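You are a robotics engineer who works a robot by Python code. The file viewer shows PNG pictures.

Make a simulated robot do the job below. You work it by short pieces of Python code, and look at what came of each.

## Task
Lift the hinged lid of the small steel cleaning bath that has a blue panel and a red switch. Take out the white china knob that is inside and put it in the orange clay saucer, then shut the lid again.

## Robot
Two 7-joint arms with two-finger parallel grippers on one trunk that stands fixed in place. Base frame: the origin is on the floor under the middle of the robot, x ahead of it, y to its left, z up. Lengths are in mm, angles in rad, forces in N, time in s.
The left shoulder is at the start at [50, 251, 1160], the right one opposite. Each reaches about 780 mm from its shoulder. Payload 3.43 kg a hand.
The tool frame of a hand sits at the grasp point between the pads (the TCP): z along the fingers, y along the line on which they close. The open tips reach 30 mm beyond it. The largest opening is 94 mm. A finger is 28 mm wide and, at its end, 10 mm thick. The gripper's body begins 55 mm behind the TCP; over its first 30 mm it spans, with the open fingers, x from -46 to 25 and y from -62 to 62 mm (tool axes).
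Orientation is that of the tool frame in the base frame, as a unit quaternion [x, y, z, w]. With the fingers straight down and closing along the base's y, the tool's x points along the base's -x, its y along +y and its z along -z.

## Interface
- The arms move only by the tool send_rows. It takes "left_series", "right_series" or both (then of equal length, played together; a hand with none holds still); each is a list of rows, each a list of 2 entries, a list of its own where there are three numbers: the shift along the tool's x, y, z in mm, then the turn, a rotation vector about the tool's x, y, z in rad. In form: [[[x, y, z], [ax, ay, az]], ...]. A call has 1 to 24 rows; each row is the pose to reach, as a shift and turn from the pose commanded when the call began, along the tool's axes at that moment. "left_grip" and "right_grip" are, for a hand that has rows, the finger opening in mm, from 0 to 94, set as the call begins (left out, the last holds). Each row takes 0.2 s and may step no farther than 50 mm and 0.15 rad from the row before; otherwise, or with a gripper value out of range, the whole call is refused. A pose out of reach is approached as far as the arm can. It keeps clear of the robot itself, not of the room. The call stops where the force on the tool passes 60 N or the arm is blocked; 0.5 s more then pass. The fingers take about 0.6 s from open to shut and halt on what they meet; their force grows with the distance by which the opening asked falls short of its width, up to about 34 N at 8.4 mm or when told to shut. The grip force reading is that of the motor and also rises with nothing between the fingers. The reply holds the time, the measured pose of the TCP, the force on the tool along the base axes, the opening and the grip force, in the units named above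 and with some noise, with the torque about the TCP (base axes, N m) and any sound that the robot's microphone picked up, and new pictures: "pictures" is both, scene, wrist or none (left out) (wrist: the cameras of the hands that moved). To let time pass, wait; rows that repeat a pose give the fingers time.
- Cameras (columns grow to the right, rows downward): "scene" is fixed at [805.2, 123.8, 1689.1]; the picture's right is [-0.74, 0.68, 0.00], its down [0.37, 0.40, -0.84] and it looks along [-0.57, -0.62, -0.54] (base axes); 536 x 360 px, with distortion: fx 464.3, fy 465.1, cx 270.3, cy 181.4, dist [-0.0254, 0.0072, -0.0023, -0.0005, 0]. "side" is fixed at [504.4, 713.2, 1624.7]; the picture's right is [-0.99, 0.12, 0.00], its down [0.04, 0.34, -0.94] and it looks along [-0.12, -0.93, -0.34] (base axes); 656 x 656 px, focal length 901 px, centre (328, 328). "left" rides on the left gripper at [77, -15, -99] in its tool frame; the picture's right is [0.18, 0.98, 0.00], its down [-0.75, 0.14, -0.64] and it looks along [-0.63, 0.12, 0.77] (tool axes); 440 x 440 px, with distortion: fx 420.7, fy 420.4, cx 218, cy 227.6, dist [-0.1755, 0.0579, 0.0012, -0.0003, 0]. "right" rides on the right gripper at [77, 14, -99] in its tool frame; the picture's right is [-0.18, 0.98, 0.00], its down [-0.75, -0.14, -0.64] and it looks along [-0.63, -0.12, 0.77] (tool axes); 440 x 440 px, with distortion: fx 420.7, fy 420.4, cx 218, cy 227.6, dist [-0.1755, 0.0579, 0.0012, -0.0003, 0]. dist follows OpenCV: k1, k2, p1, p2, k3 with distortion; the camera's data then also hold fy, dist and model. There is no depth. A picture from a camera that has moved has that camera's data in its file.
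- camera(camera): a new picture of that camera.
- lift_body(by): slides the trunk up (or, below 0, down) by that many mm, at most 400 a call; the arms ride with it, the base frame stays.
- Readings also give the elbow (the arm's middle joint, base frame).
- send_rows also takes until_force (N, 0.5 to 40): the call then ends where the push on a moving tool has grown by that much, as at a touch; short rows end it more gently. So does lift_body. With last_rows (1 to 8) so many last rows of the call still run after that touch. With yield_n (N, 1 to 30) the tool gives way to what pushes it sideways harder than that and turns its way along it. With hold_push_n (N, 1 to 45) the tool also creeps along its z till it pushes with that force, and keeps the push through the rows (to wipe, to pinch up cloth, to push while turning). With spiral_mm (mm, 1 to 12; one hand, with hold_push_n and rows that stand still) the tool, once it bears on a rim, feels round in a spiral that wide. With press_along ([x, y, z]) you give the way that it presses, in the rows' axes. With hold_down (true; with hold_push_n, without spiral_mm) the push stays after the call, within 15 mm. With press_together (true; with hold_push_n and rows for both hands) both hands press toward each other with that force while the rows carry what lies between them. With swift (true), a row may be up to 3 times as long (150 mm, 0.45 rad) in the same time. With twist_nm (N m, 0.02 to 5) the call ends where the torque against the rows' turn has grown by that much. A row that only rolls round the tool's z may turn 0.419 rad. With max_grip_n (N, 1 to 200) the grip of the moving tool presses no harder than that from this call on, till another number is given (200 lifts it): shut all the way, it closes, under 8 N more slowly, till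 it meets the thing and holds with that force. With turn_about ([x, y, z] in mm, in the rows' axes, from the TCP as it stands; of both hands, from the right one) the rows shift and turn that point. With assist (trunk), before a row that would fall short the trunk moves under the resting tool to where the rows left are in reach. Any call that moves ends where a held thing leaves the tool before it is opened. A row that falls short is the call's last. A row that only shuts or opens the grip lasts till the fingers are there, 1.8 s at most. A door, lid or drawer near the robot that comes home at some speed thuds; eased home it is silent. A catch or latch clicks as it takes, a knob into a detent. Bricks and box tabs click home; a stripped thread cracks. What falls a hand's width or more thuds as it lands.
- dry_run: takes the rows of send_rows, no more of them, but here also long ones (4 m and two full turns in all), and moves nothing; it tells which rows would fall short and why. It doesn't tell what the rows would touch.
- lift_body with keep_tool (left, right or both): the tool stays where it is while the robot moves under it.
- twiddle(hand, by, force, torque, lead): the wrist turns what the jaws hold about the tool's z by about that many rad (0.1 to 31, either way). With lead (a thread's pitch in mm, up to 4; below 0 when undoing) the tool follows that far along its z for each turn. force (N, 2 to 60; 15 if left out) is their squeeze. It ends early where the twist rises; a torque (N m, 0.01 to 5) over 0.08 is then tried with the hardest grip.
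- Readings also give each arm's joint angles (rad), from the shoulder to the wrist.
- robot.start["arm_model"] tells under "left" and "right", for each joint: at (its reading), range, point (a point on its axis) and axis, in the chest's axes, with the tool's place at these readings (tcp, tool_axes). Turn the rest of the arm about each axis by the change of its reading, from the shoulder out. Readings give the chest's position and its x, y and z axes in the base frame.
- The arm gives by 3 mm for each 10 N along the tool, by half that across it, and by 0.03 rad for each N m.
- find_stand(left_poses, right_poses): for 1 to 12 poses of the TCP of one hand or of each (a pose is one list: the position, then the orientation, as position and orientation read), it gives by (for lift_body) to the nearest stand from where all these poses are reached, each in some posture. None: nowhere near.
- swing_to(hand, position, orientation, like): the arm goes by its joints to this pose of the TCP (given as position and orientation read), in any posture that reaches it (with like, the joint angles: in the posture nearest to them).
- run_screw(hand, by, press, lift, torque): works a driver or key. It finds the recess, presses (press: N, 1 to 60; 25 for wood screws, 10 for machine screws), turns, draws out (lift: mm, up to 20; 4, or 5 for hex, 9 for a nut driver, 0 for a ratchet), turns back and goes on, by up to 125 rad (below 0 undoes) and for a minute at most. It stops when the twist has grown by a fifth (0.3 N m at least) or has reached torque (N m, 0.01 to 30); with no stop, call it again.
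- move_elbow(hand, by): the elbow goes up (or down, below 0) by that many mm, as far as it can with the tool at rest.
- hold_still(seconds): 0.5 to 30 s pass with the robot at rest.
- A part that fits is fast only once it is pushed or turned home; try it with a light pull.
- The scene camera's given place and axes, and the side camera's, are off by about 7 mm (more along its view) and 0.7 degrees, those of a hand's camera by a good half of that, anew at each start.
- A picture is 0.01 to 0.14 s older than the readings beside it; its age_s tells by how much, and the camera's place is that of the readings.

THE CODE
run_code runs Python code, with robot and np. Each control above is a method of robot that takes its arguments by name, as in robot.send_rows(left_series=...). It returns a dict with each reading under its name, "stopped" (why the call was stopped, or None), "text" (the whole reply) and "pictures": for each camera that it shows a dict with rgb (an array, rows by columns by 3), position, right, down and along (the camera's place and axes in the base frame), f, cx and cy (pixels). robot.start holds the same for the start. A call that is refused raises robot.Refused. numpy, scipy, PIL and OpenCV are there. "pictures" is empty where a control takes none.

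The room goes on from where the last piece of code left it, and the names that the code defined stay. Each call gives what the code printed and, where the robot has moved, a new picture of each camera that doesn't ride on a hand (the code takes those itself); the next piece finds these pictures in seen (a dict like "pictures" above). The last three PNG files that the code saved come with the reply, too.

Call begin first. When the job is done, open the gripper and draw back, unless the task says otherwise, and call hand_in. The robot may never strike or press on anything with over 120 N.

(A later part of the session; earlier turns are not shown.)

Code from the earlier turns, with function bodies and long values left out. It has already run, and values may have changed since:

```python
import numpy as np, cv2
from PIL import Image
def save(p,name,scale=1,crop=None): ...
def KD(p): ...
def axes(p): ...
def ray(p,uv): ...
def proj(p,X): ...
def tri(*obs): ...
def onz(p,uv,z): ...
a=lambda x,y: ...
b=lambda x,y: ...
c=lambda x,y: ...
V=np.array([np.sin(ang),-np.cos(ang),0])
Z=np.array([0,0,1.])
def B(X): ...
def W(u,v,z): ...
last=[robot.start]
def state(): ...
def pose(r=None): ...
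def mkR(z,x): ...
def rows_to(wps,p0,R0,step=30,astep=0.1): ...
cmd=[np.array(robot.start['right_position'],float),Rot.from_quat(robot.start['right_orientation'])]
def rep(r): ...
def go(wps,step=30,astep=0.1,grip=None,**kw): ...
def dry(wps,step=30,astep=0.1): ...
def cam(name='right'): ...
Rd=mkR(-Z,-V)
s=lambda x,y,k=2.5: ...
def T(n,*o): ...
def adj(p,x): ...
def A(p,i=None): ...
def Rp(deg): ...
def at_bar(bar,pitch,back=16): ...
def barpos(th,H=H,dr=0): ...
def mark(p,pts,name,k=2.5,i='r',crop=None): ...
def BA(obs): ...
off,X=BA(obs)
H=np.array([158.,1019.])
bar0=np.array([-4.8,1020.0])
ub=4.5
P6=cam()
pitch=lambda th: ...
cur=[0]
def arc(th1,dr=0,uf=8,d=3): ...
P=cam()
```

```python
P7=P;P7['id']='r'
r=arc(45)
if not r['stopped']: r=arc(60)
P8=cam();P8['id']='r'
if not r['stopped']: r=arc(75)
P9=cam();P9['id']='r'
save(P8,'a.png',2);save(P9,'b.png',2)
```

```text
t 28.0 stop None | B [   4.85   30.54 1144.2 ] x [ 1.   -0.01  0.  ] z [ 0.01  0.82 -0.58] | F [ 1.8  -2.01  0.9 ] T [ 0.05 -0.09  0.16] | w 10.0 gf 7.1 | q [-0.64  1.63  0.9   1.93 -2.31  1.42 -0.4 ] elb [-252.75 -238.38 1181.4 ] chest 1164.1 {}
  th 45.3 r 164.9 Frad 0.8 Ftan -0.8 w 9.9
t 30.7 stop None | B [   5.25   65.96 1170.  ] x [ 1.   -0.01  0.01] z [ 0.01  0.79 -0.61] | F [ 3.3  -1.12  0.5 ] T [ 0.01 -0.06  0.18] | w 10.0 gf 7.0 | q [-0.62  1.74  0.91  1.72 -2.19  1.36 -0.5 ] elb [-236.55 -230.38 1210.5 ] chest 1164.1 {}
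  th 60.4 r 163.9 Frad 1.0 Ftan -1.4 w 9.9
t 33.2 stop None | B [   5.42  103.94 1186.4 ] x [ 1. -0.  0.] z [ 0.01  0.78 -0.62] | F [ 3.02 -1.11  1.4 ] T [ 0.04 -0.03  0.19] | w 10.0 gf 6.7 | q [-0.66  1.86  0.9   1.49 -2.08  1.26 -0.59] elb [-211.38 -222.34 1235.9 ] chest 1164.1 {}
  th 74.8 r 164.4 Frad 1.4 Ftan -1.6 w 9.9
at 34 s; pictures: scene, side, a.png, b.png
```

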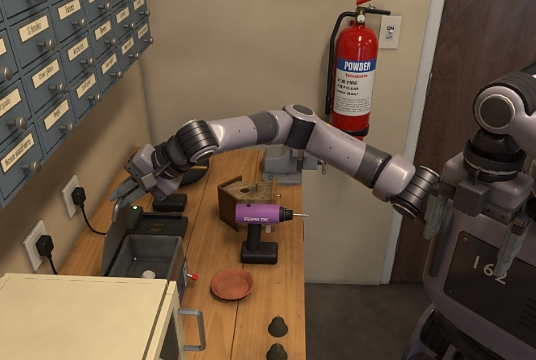

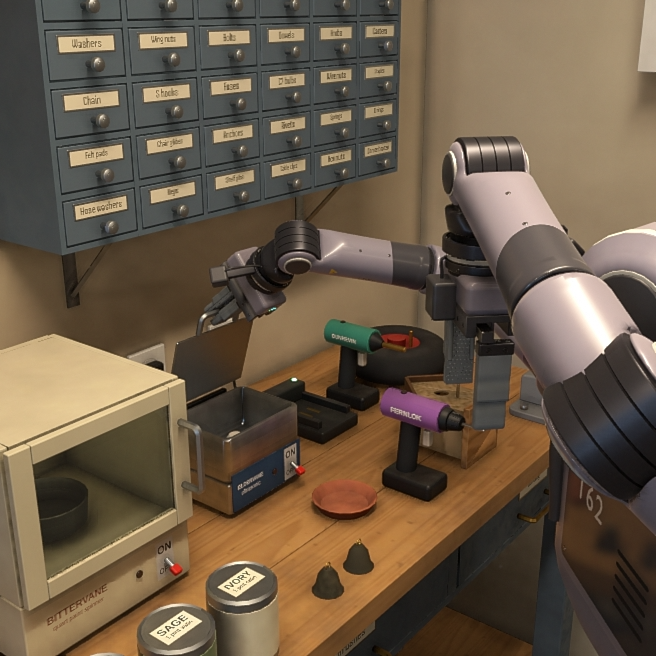

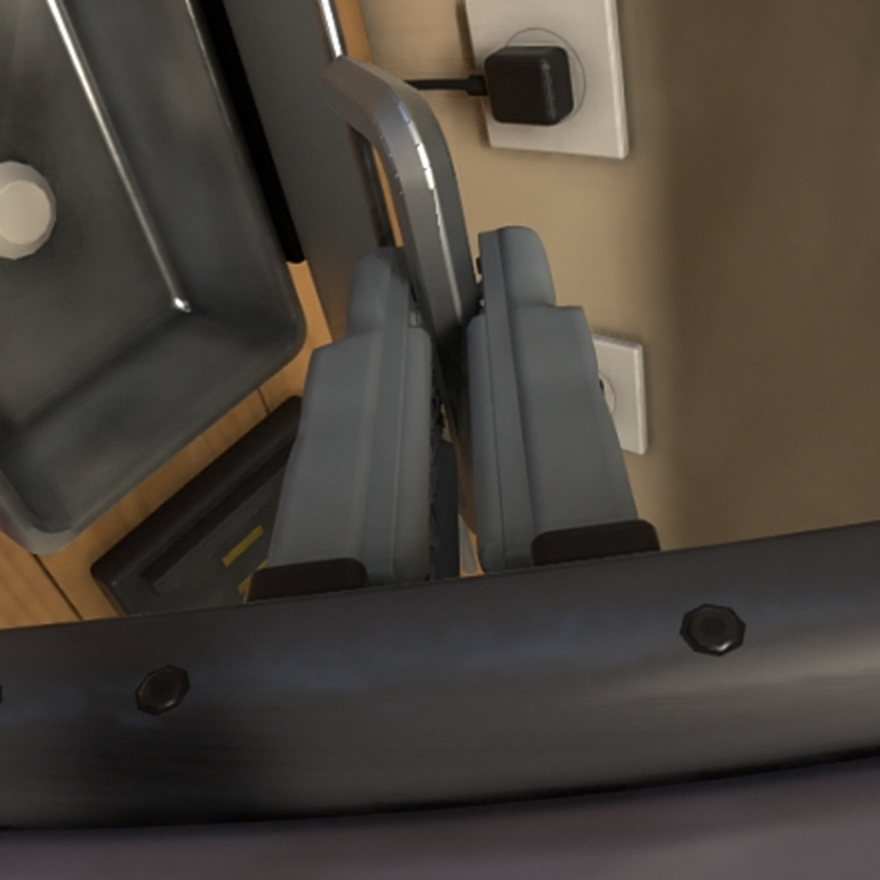

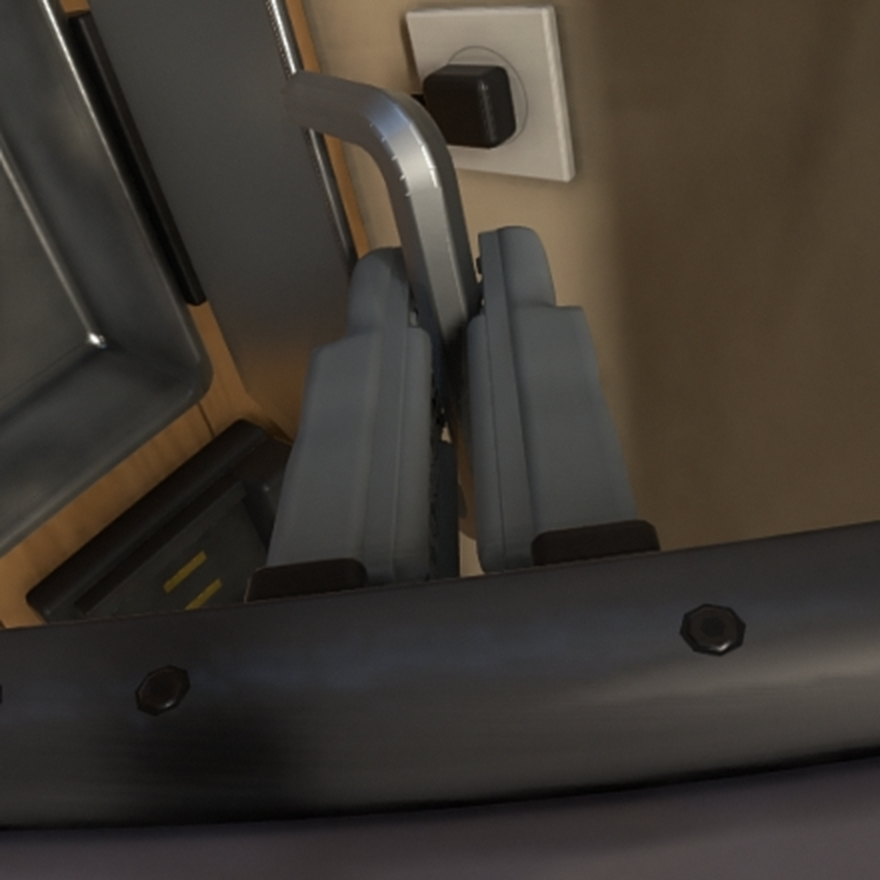

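```python
pitch=lambda th:30+min(th,90)*0.12
r=arc(88,uf=4)
for t in (94,99,104):
    if r['stopped']: break
    r=arc(t,uf=3,d=1)
P=cam();save(P,'a.png',2)
```

```text
t 35.6 stop None | B [   5.84  140.21 1192.2 ] x [ 1.   -0.01  0.01] z [ 0.01  0.76 -0.64] | F [ 3.32 -0.27  1.7 ] T [-0.01  0.04  0.05] | w 10.0 gf 6.8 | q [-0.73  1.97  0.9   1.25 -1.96  1.16 -0.71] elb [-186.22 -215.42 1252.6 ] chest 1163.3 {}
  th 87.5 r 164.3 Frad 2.8 Ftan -0.3 w 9.9
t 38.0 stop None | B [   6.38  158.8  1193.1 ] x [ 1.   -0.01  0.01] z [ 0.01  0.76 -0.65] | F [ 2.97 -0.19  2.5 ] T [-0.07  0.1   0.03] | w 9.9 gf 7.7 | q [-0.79  2.02  0.9   1.13 -1.9   1.11 -0.76] elb [-166.89 -210.1  1257.1 ] chest 1163.3 {}
  th 94.0 r 165.4 Frad 2.9 Ftan -0.1 w 9.9
t 39.8 stop None | B [   6.48  172.66 1193.2 ] x [ 1.   -0.01  0.  ] z [ 0.01  0.76 -0.65] | F [ 3.6  -0.56  3.9 ] T [ 0.02  0.07 -0.03] | w 10.0 gf 6.8 | q [-0.83  2.06  0.91  1.03 -1.85  1.07 -0.81] elb [-155.07 -205.21 1259.8 ] chest 1163.3 {}
  th 98.7 r 167.0 Frad 3.9 Ftan 1.0 w 9.9
TEXT time: 41.8
left_position: [273.3, -50.3, 1298.3]
left_orientation: [0.0, 1.0, 0.0, 0.0]
left_ft_force: [0.2, -0.2, 0.7]
left_wrist_torque: [0.0, 0.01, 0.03]
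left_gripper_width: 94.3
left_finger_force: 0.1
left_joint angles: [2.365, -0.058, -1.339, 1.264, -0.826, 1.909, -1.59]
left_elbow: [253.7, 214.8, 1379.1]
right_position: [560.2, -673.8, 1189.9]
right_orientation: [0.842, 0.342, 0.16, 0.387]
right_ft_force: [0.3, 3.5, 4.3]
right_wrist_torque: [0.05, 0.01, -0.08]
right_gripper_width: 9.9
right_finger_force: 6.8
right_joint angles: [-0.878, 2.105, 0.913, 0.937, -1.806, 1.035, -0.855]
right_e
t 41.8 stop None | B [   6.34  185.18 1189.9 ] x [ 1.   -0.01  0.  ] z [ 0.01  0.76 -0.65] | F [ 2.65 -2.31  4.3 ] T [ 0.04  0.03 -0.08] | w 9.9 gf 6.8 | q [-0.88  2.1   0.91  0.94 -1.81  1.03 -0.85] elb [-140.28 -200.8  1259.2 ] chest 1163.3 {}
  th 103.2 r 166.2 Frad 4.6 Ftan -3.5 w 9.9
at 42 s; pictures: scene, side, a.png
```

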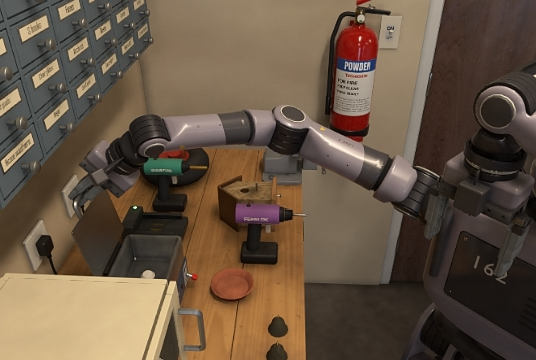

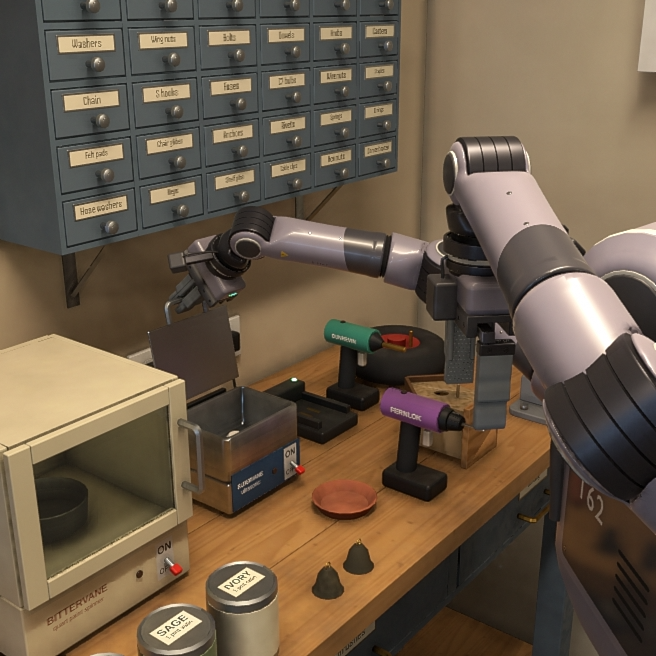

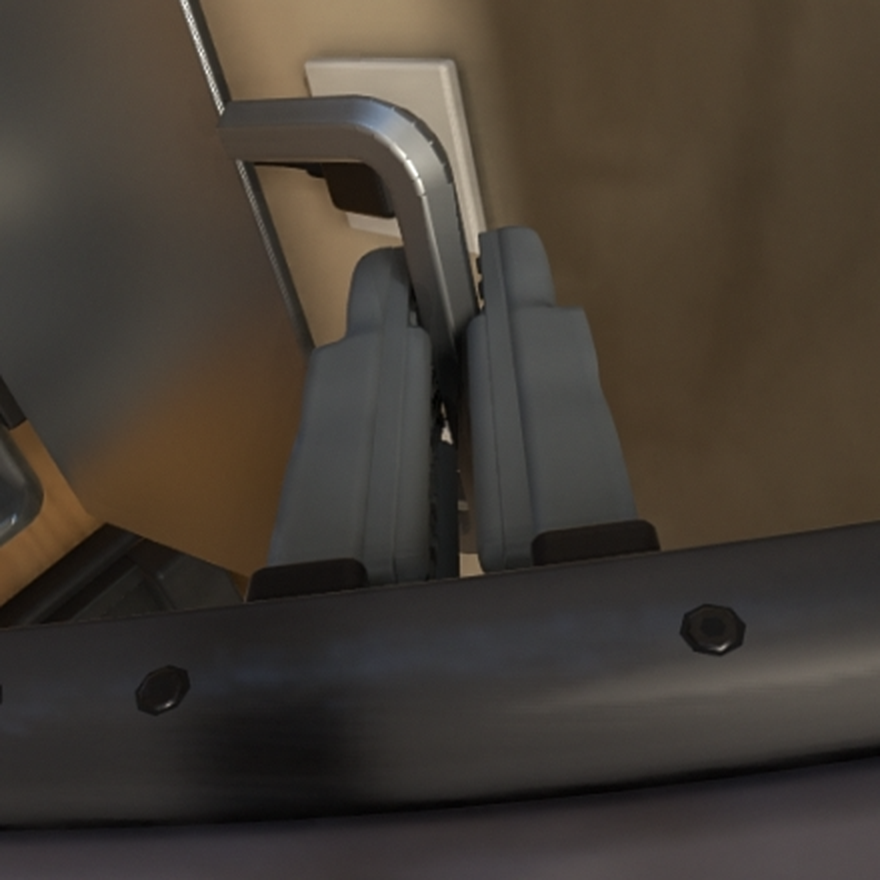

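```python
open_pose=pose()
go([tuple(cmd)],grip=20)
rep(state())
Pa=cam();save(Pa,'a.png',2)
```

```text
t 43.9 stop None | B [   6.14  185.54 1190.3 ] x [ 1.   -0.    0.01] z [ 0.01  0.76 -0.65] | F [-0.57 -0.41  0.2 ] T [ 0.01 -0.04  0.  ] | w 20.0 gf 0.0 | q [-0.87  2.1   0.91  0.94 -1.8   1.04 -0.85] elb [-143.82 -200.88 1260.2 ] chest 1164.2 {}
t 44.4 stop None | B [   6.49  185.46 1190.1 ] x [ 1.   -0.    0.01] z [ 0.01  0.76 -0.65] | F [ 0.79  0.62 -0.6 ] T [-0.01  0.01 -0.03] | w 20.0 gf 0.1 | q [-0.87  2.1   0.91  0.94 -1.8   1.04 -0.85] elb [-143.82 -200.88 1260.2 ] chest 1164.2 {}
at 44 s; pictures: scene, side, a.png
```

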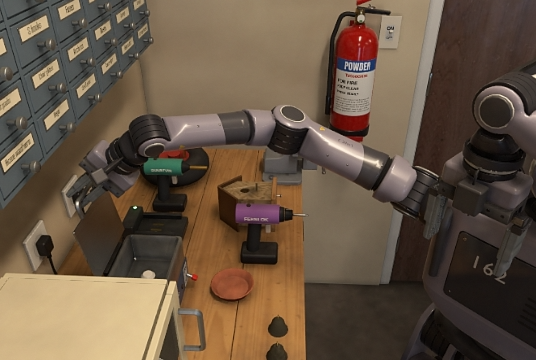

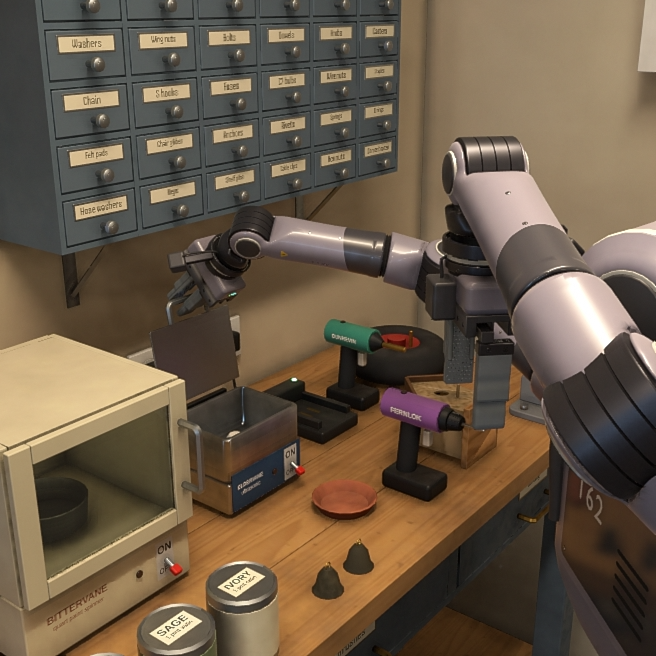

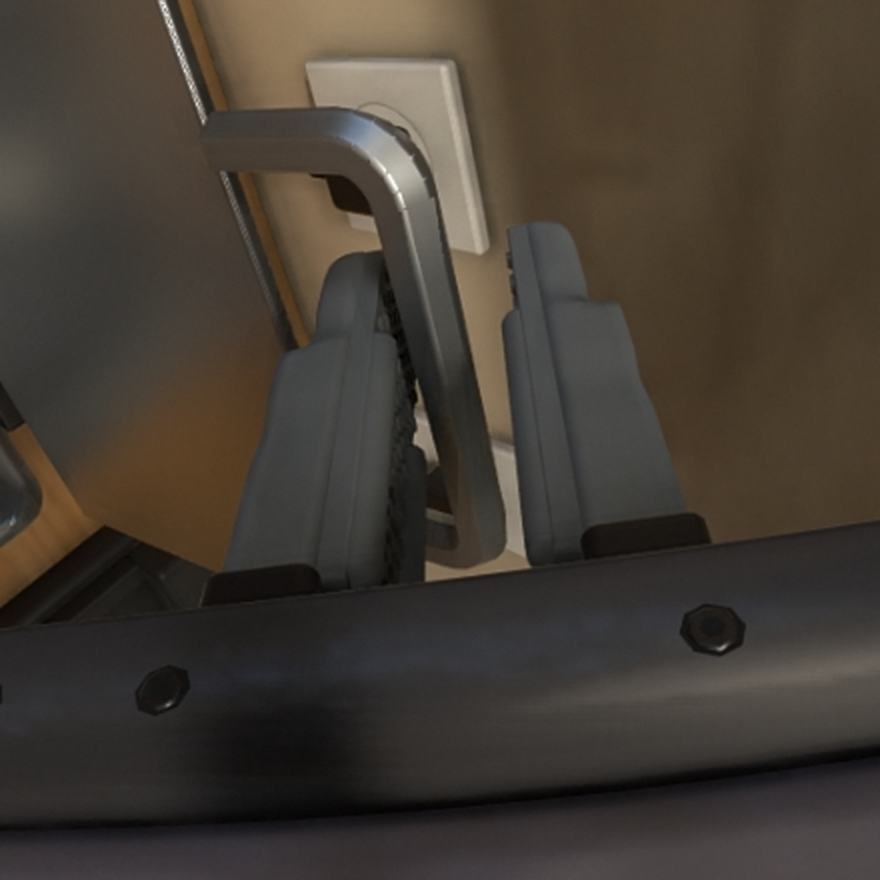

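```python
def rel(d,**kw):
    p,Rr=cmd;return go([(p+Rr.apply(d),Rr)],**kw)
rel([0,-3,-4],step=3)
rep(state())
Pb=cam();Pb['id']='r';Pa['id']='r'
Image.fromarray(np.hstack([Pa['rgb'],Pb['rgb']])).resize((1760,880),Image.LANCZOS).save('a.png')
```

```text
TEXT time: 45.2
left_position: [273.5, -52.3, 1297.0]
left_orientation: [0.0, 1.0, 0.0, 0.0]
left_ft_force: [0.2, -0.5, 0.3]
left_wrist_torque: [-0.02, 0.0, -0.01]
left_gripper_width: 94.3
left_finger_force: 0.0
left_joint angles: [2.365, -0.058, -1.339, 1.262, -0.826, 1.909, -1.59]
left_elbow: [253.7, 214.8, 1379.1]
right_position: [555.8, -673.6, 1185.2]
right_orientation: [0.842, 0.34, 0.159, 0.387]
right_ft_force: [-0.3, -0.7, 0.2]
right_wrist_torque: [-0.01, 0.01, -0.03]
right_gripper_width: 20.0
right_finger_force: 0.1
right_joint angles: [-0.86, 2.082, 0.899, 0.981, -1.826, 1.038, -0.829]
ri
t 45.2 stop None | B [   3.32  181.98 1185.2 ] x [ 1. -0.  0.] z [ 0.    0.76 -0.65] | F [-0.7  0.3  0.2] T [-0.   -0.01 -0.03] | w 20.0 gf 0.1 | q [-0.86  2.08  0.9   0.98 -1.83  1.04 -0.83] elb [-147.97 -199.89 1261.  ] chest 1164.2 {}
t 45.7 stop None | B [   3.68  182.19 1185.1 ] x [ 1.   -0.    0.01] z [ 0.01  0.76 -0.65] | F [ 0.43  0.28 -0.4 ] T [ 0.01 -0.02  0.  ] | w 20.0 gf 0.1 | q [-0.86  2.08  0.9   0.98 -1.82  1.04 -0.83] elb [-147.97 -199.89 1261.  ] chest 1164.2 {}
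at 46 s; pictures: scene, side, a.png
```

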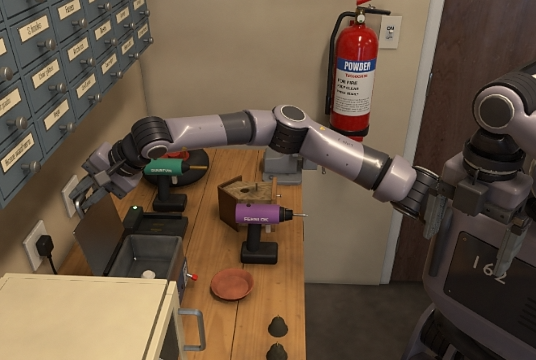

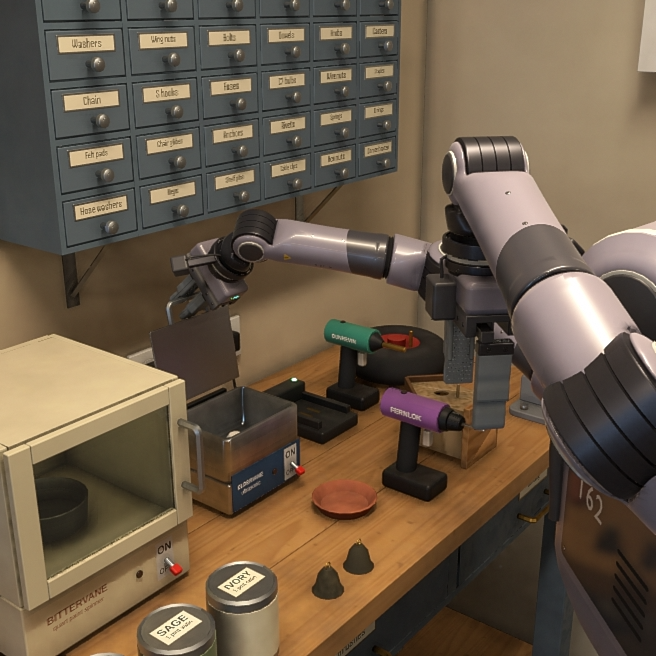

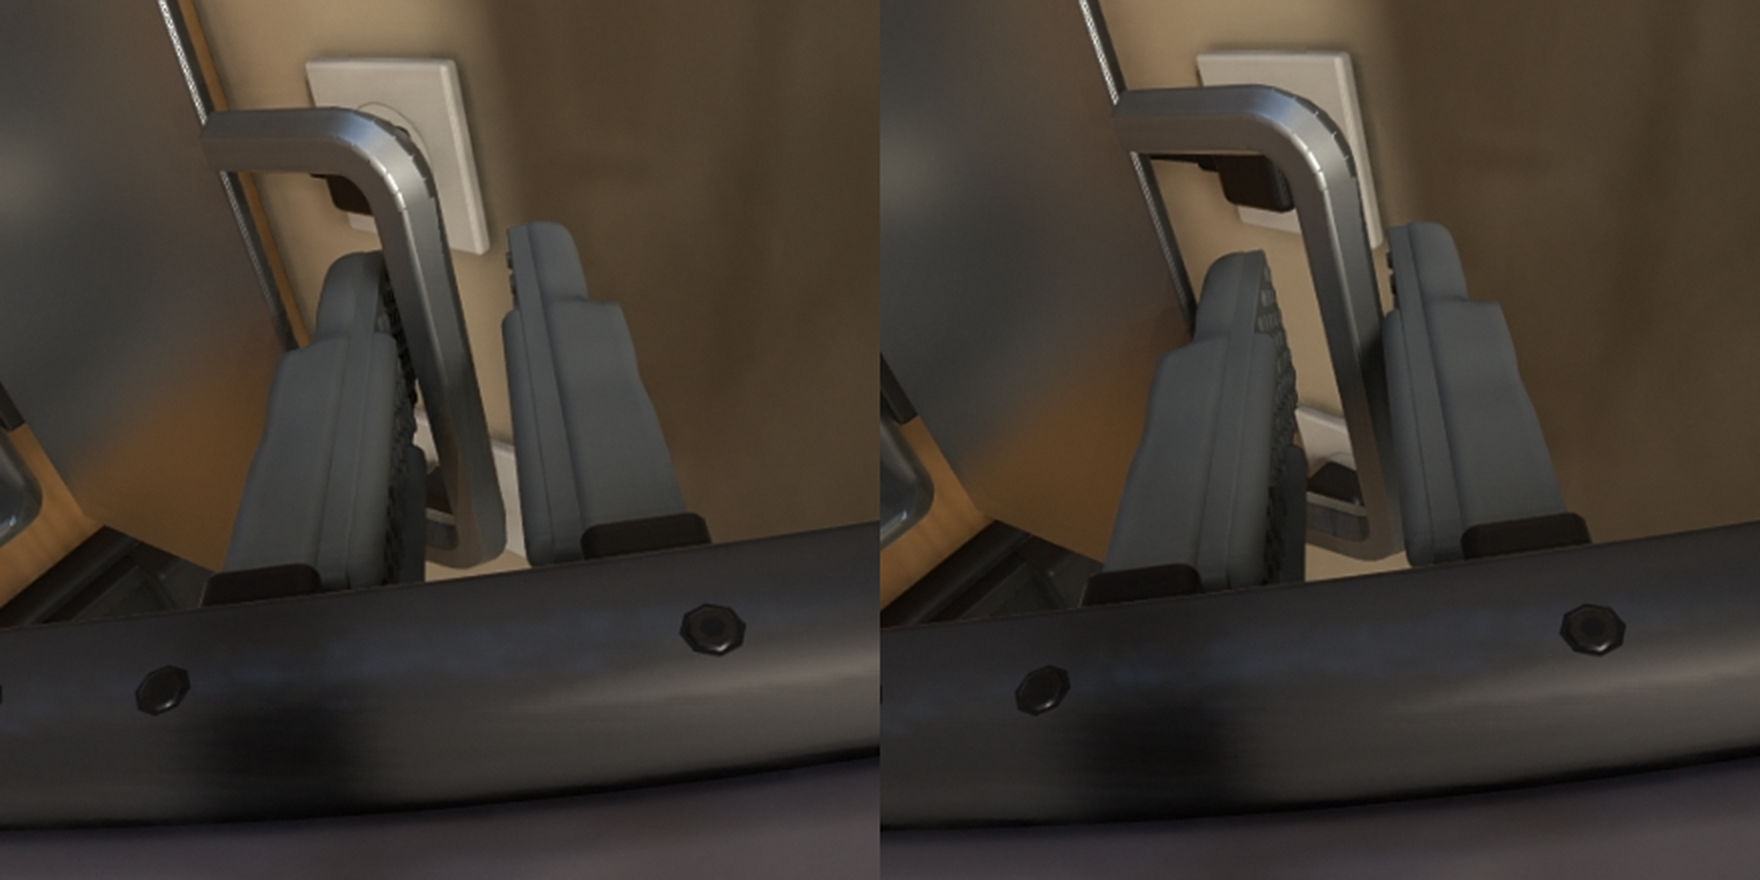

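```python
p,Rr=at_bar(barpos(104),pitch(104),14); cmd[:]=[p+Rr.apply([0,-3,-4]),Rr]; print(B(cmd[0]))
def go(wps,step=30,astep=0.1,grip=None,**kw):
    p0,R0=cmd
    rows=rows_to(wps,p0,R0,step,astep)
    if grip is not None: kw['right_grip']=grip
    r=robot.send_rows(right_series=rows,**kw); last[0]=r
    p,Rr=pose(r); pt,Rt=wps[-1]
    extra=[l for l in r['text'].split('\n') if not l.startswith(('left_','right_','time','trunk','chest'))]
    if extra: print('TEXT',extra)
    if r['stopped'] or 'yield_n' in kw or np.linalg.norm(p-pt)>9 or (Rr.inv()*Rt).magnitude()>0.05:
        cmd[:]=[p,Rr]; print('cmd reset')
    else: cmd[:]=[np.array(pt,float),Rt]
    rep(r); return r
rel([0,2,-10],step=5)
rel([0,0,-30],step=10)
Pc=cam();Pc['id']='r';save(Pc,'a.png',2)
go([(W(4,80,1200),Rp(50))],step=20)
go([(W(0,60,1150),Rp(75))],step=20)
Pd=cam();Pd['id']='r';save(Pd,'b.png',2.5)
```

```text
[   4.5   189.83 1179.73]
TEXT ["right joints allow a turn about the tool's z of: [3.84, -2.094]"]
cmd reset
t 46.8 stop None | B [   5.27  176.08 1194.2 ] x [ 1.   -0.    0.01] z [ 0.01  0.76 -0.65] | F [-0.36 -0.21 -0.5 ] T [0.   0.01 0.  ] | w 20.0 gf 0.1 | q [-0.83  2.08  0.9   1.01 -1.83  1.07 -0.82] elb [-151.47 -205.63 1262.4 ] chest 1164.2 {}
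TEXT ["right joints allow a turn about the tool's z of: [3.84, -2.094]"]
t 48.1 stop None | B [   3.83  154.39 1213.3 ] x [ 1.   -0.    0.01] z [ 0.01  0.76 -0.65] | F [-0.92 -0.2  -0.4 ] T [-0.01  0.   -0.01] | w 20.0 gf 0.0 | q [-0.73  2.04  0.88  1.12 -1.87  1.15 -0.79] elb [-168.45 -214.1  1269.6 ] chest 1164.2 {}
TEXT ["right joints allow a turn about the tool's z of: [3.665, -2.269]"]
t 49.3 stop None | B [   3.99   78.93 1200.5 ] x [ 1.  0. -0.] z [-0.    0.64 -0.77] | F [ 0.06 -0.5   0.  ] T [0.   0.01 0.02] | w 20.0 gf 0.1 | q [-0.56  1.94  0.85  1.4  -1.84  1.42 -0.69] elb [-200.76 -225.56 1258.8 ] chest 1164.2 {}
TEXT ["right joints allow a turn about the tool's z of: [3.84, -2.094]"]
t 50.7 stop None | B [  -1.08   59.71 1149.5 ] x [ 1.    0.   -0.01] z [-0.01  0.25 -0.97] | F [-0.06  0.64 -0.2 ] T [-0.04  0.01 -0.01] | w 20.0 gf 0.1 | q [-0.74  2.03  0.89  1.12 -1.48  1.61 -0.87] elb [-171.06 -209.67 1263.8 ] chest 1165.4 {}
at 51 s; pictures: scene, side, a.png, b.png
```

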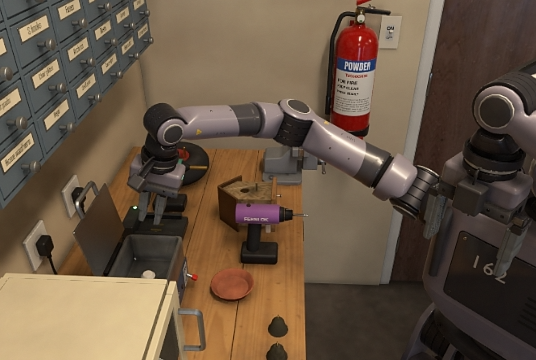

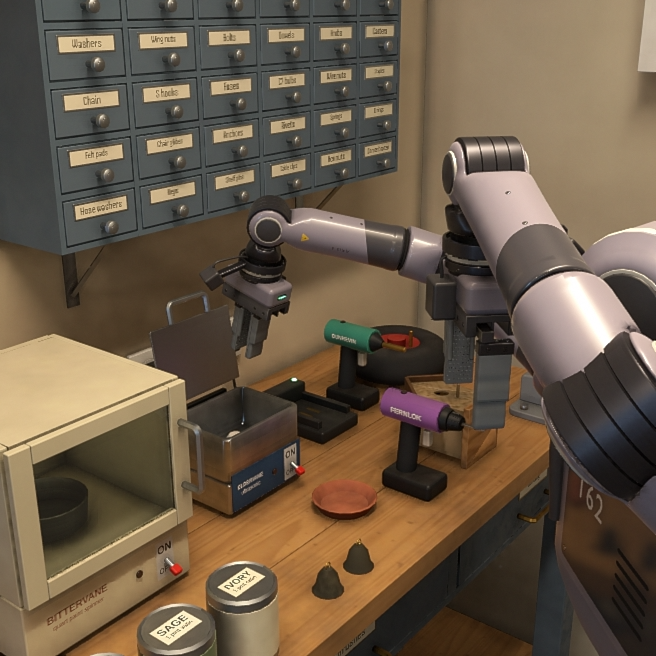

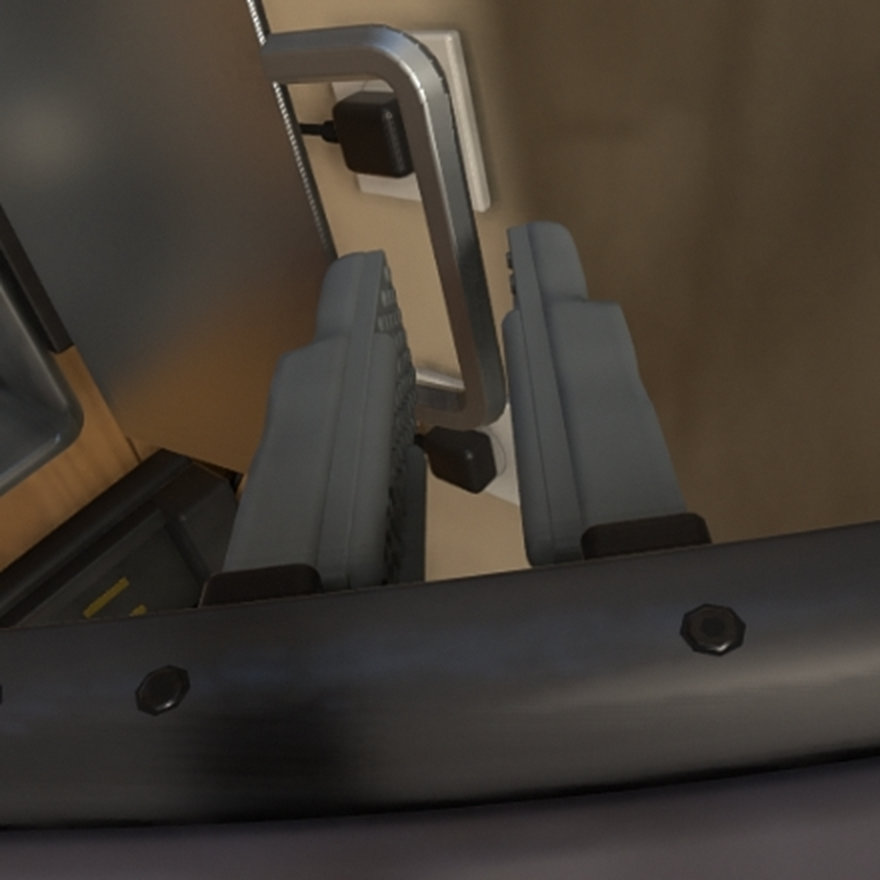

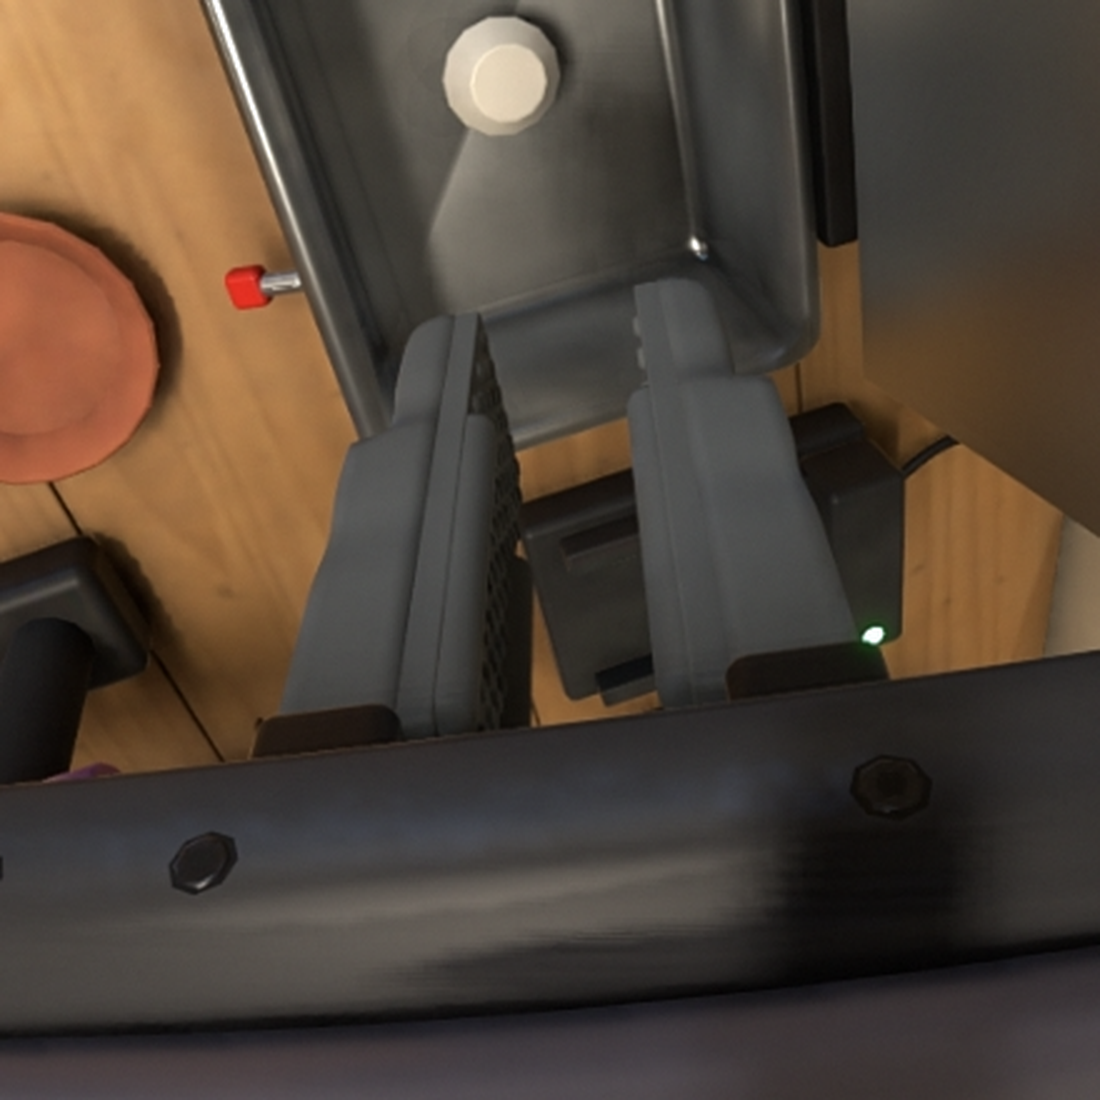

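```python
def barpos(th,H_=None,dr=0):
    d=bar0-H; r=np.linalg.norm(d); a0=np.arctan2(d[1],-d[0]); t=a0+np.radians(th)
    return W(ub,H[0]-(r+dr)*np.cos(t),H[1]+(r+dr)*np.sin(t))
def T(n,*o):
    X_,e=tri(*[(A(p),uv) for p,uv in o]);print(n,B(X_),e);return X_
kt=T('knob top',(P7,s(238,154,2)),(P8,s(20,211,2)),(Pd,s(510,82)))
go([(W(0,30,1130),Rp(85))],step=20,grip=60)
go([(W(0,20,1120),mkR(-Z,-V))],step=20)
Pe=cam();Pe['id']='r';save(Pe,'a.png',2.5)
```

```text
knob top [  4.73  92.28 970.17] [array([-0.7, -2. ]), array([0.6, 1. ]), array([-0.1,  0.9])]
TEXT ["right joints allow a turn about the tool's z of: [3.84, -2.094]"]
t 51.6 stop None | B [  -2.94   29.97 1131.  ] x [ 1. -0. -0.] z [-0.    0.08 -1.  ] | F [ 0.91 -0.37  0.3 ] T [-0.01  0.01  0.02] | w 59.8 gf 0.0 | q [-0.76  2.01  0.89  1.13 -1.36  1.71 -0.86] elb [-170.54 -208.48 1258.  ] chest 1165.4 {}
TEXT ["right joints allow a turn about the tool's z of: [5.76, -0.524]"]
t 55.2 stop None | B [  -1.38   17.99 1120.7 ] x [ 0. -1.  0.] z [-0. -0. -1.] | F [ 0.21 -0.07  1.3 ] T [ 0.02 -0.04 -0.01] | w 59.8 gf 0.0 | q [-0.79  2.02  0.89  1.11 -1.31  1.75 -2.44] elb [-168.34 -208.17 1254.  ] chest 1162.8 {}
at 55 s; pictures: scene, side, a.png
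```

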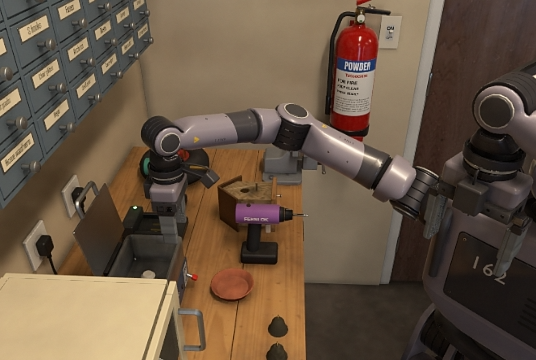

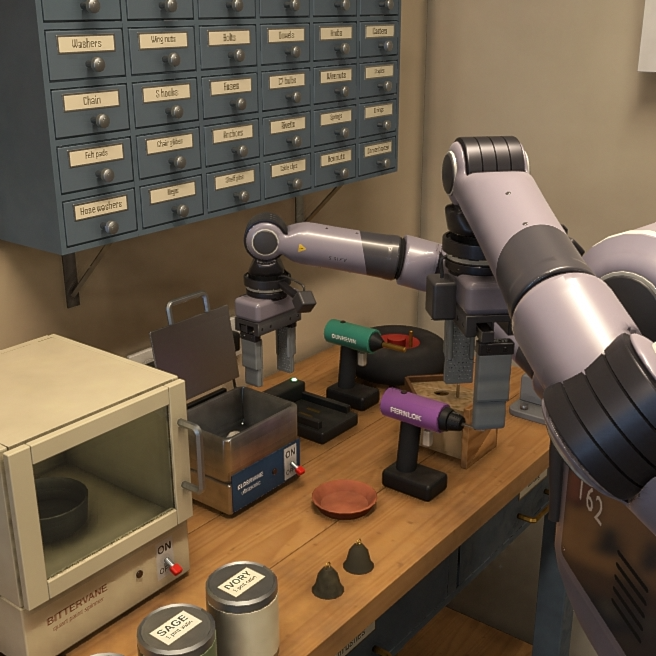

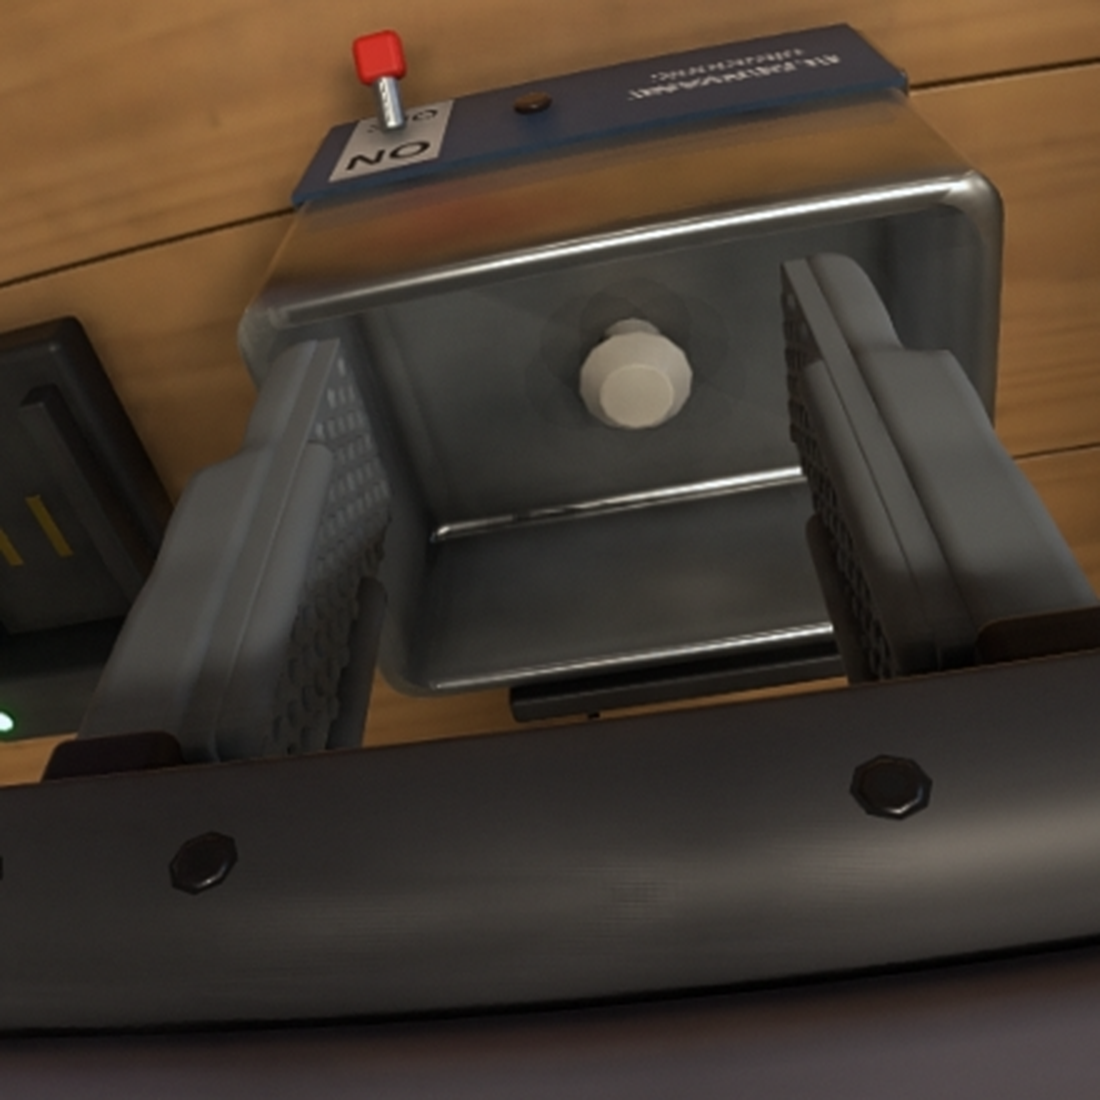

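```python
kt=T('knob top',(P7,s(238,154,2)),(P8,s(20,211,2)),(Pd,s(510,82)),(Pe,s(637,395)))
kh=T('head',(P7,s(225,147,2)),(Pd,s(501,76)),(Pe,s(636,380)))
T('sw',(Pd,s(247,288)),(Pe,s(378,57)))
print(proj(A(Pe),X['sw'])*2.5,proj(A(Pd),X['sw'])*2.5)
print('dia',np.linalg.norm(onz(A(Pe),s(580,380),kh[2])-onz(A(Pe),s(692,380),kh[2])),np.linalg.norm(onz(A(Pd),s(443,76),kh[2])-onz(A(Pd),s(560,76),kh[2])))
for z in (935,940,945,950): print(z,B(onz(A(P7),s(180,146,2),z)),B(onz(A(Pe),s(633,343),z)))
for uv in [(238,330),(1002,200),(420,695),(620,240),(620,270),(620,650),(620,672)]: print(uv,B(onz(A(Pe),s(*uv),1016)))
save(P7,'a.png',8,(60,30,160,120)); save(Pe,'b.png',8,(210,100,300,190))
```

```text
knob top [  5.73  91.75 973.38] [array([ 1.8, -3.1]), array([1.4, 0.4]), array([-0.1,  0.6]), array([-1.2, -3.2])]
head [  6.59  91.24 967.96] [array([ 1.4, -0.7]), array([0.7, 0.2]), array([-0.2, -1.9])]
sw [-48.67   3.64 920.91] [array([0.8, 0.8]), array([ 0.9, -0.9])]
[[375.03  52.78]] [[252.82 286.25]]
dia 31.220790361307753 31.65239491787662
935 [  3.08  98.08 935.  ] [  6.92  98.86 935.  ]
940 [  4.7   94.44 940.  ] [  6.98  96.18 940.  ]
945 [  6.32  90.8  945.  ] [  7.04  93.49 945.  ]
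950 [  7.94  87.15 950.  ] [  7.09  90.81 950.  ]
(238, 330) [ -77.35   35.24 1016.  ]
(1002, 200) [  88.81   34.69 1016.  ]
(420, 695) [ -67.99  156.13 1016.  ]
(620, 240) [   8.58   31.   1016.  ]
(620, 270) [   7.57   37.69 1016.  ]
(620, 650) [  -8.6   148.63 1016.  ]
(620, 672) [  -9.83  157.27 1016.  ]
at 55 s; pictures: a.png, b.png
```

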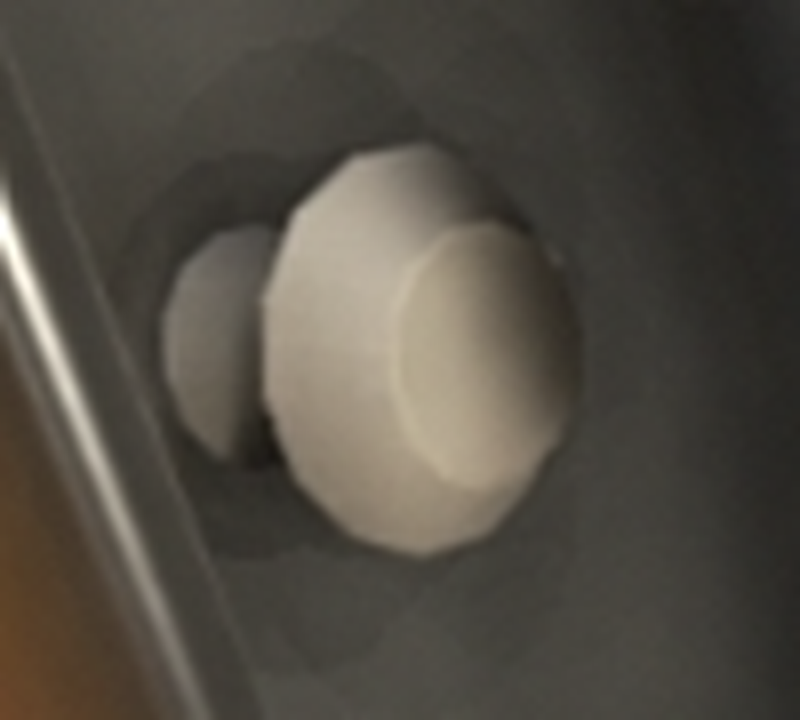

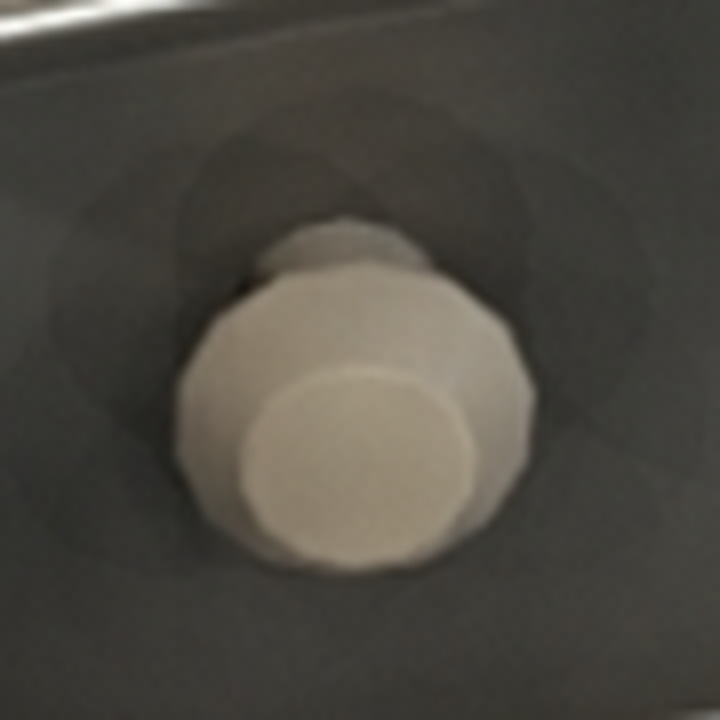

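```python
d=dry([(W(6,92,1070),Rd),(W(6,92,981),Rd)])
if 'every row' in d['text']:
    go([(W(6,92,1075),Rd)],step=20,grip=56)
    go([(W(6,92,1020),Rd)],step=15,until_force=4)
    Pf=cam();Pf['id']='r'
    p,Rr=pose()
    mark(Pf,[kt,kh,p+Rr.apply([0,0,30]),p+Rr.apply([0,0,55])],'a.png')
```

```text
every row is in reach
TEXT ["right joints allow a turn about the tool's z of: [5.76, -0.175]"]
t 56.7 stop None | B [   5.33   90.36 1074.5 ] x [ 0. -1.  0.] z [-0. -0. -1.] | F [-0.15 -0.56 -0.5 ] T [-0.01 -0.04  0.04] | w 56.5 gf 0.0 | q [-1.15  2.29  0.86  0.48 -1.11  1.65 -2.79] elb [ -74.89 -186.03 1237.1 ] chest 1162.3 {}
TEXT ["right joints allow a turn about the tool's z of: [5.934, -0.175]"]
t 59.2 stop None | B [   3.51   91.52 1020.3 ] x [ 0. -1.  0.] z [-0. -0. -1.] | F [-0.22 -0.21  0.4 ] T [ 0.01  0.01 -0.01] | w 56.5 gf 0.1 | q [-1.16  2.27  0.61  0.6  -0.9   1.47 -2.78] elb [ -82.61 -182.79 1229.7 ] chest 1162.7 {}
at 59 s; pictures: scene, side, a.png
```

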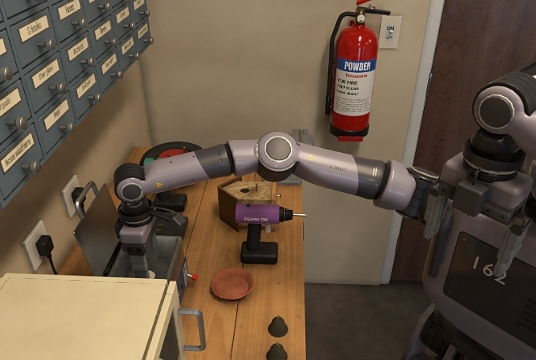

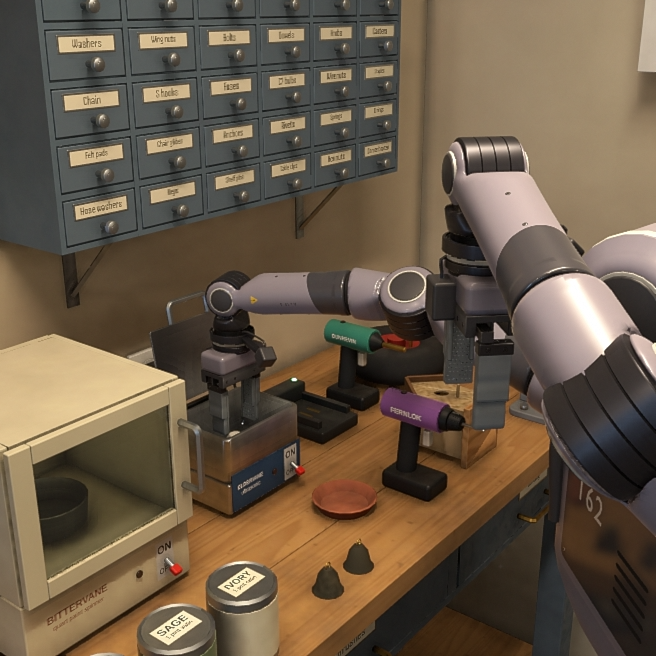

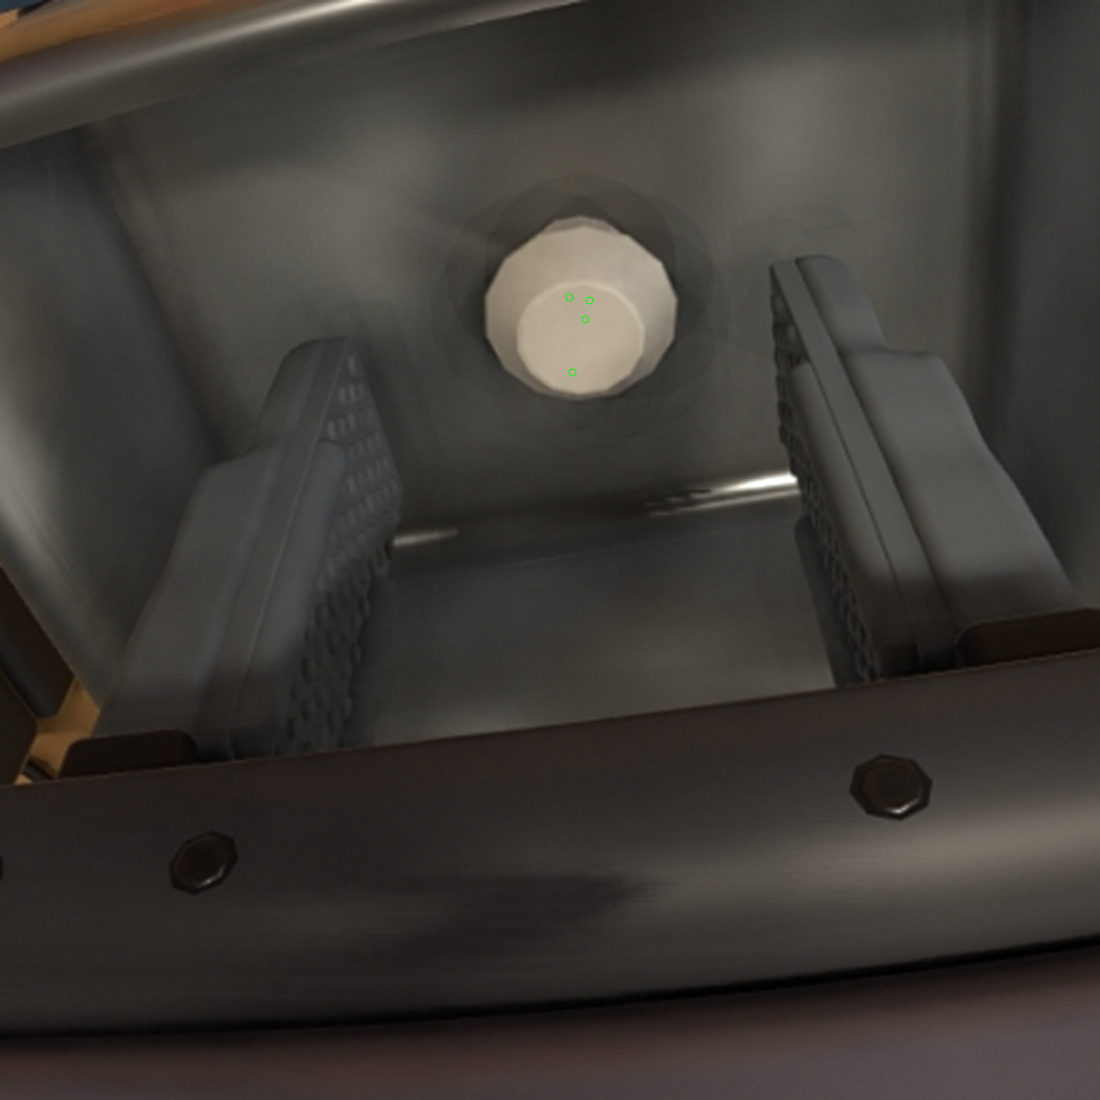

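```python
kt=T('knob top',(P7,s(238,154,2)),(Pd,s(510,82)),(Pe,s(637,395)),(Pf,s(580,339)))
kh=T('head',(P7,s(225,147,2)),(Pd,s(501,76)),(Pe,s(636,380)),(Pf,s(581,312)))
print(B(onz(A(Pf),s(581,312),966)),np.linalg.norm(onz(A(Pf),s(485,312),966)-onz(A(Pf),s(677,312),966)))
go([(W(7,93.5,982),Rd)],step=8,until_force=3)
Pg=cam();Pg['id']='r'
p,Rr=pose()
mark(Pg,[kt,kh,p+Rr.apply([0,0,30]),p+Rr.apply([0,0,16])],'a.png')
```

```text
knob top [  5.19  92.83 973.35] [array([ 3.2, -2.9]), array([1.7, 1. ]), array([-1.8, -1.7]), array([ 1.1, -5.4])]
head [  6.09  91.96 967.48] [array([ 1.9, -0.4]), array([1.7, 0.6]), array([-0.8, -1.3]), array([ 2.2, -3.5])]
[  4.87  94.07 966.  ] 31.60174161684246
TEXT ["right joints allow a turn about the tool's z of: [5.934, 0.0]"]
t 61.4 stop None | B [  5.01  92.27 982.  ] x [ 0. -1.  0.] z [-0. -0. -1.] | F [ 0.57 -0.01 -0.4 ] T [-0.01  0.03 -0.02] | w 56.5 gf 0.1 | q [-1.16  2.42  0.04  0.61 -0.33  1.29 -2.92] elb [ -50.96 -184.75 1232.8 ] chest 1164.1 {}
at 61 s; pictures: scene, side, a.png
```

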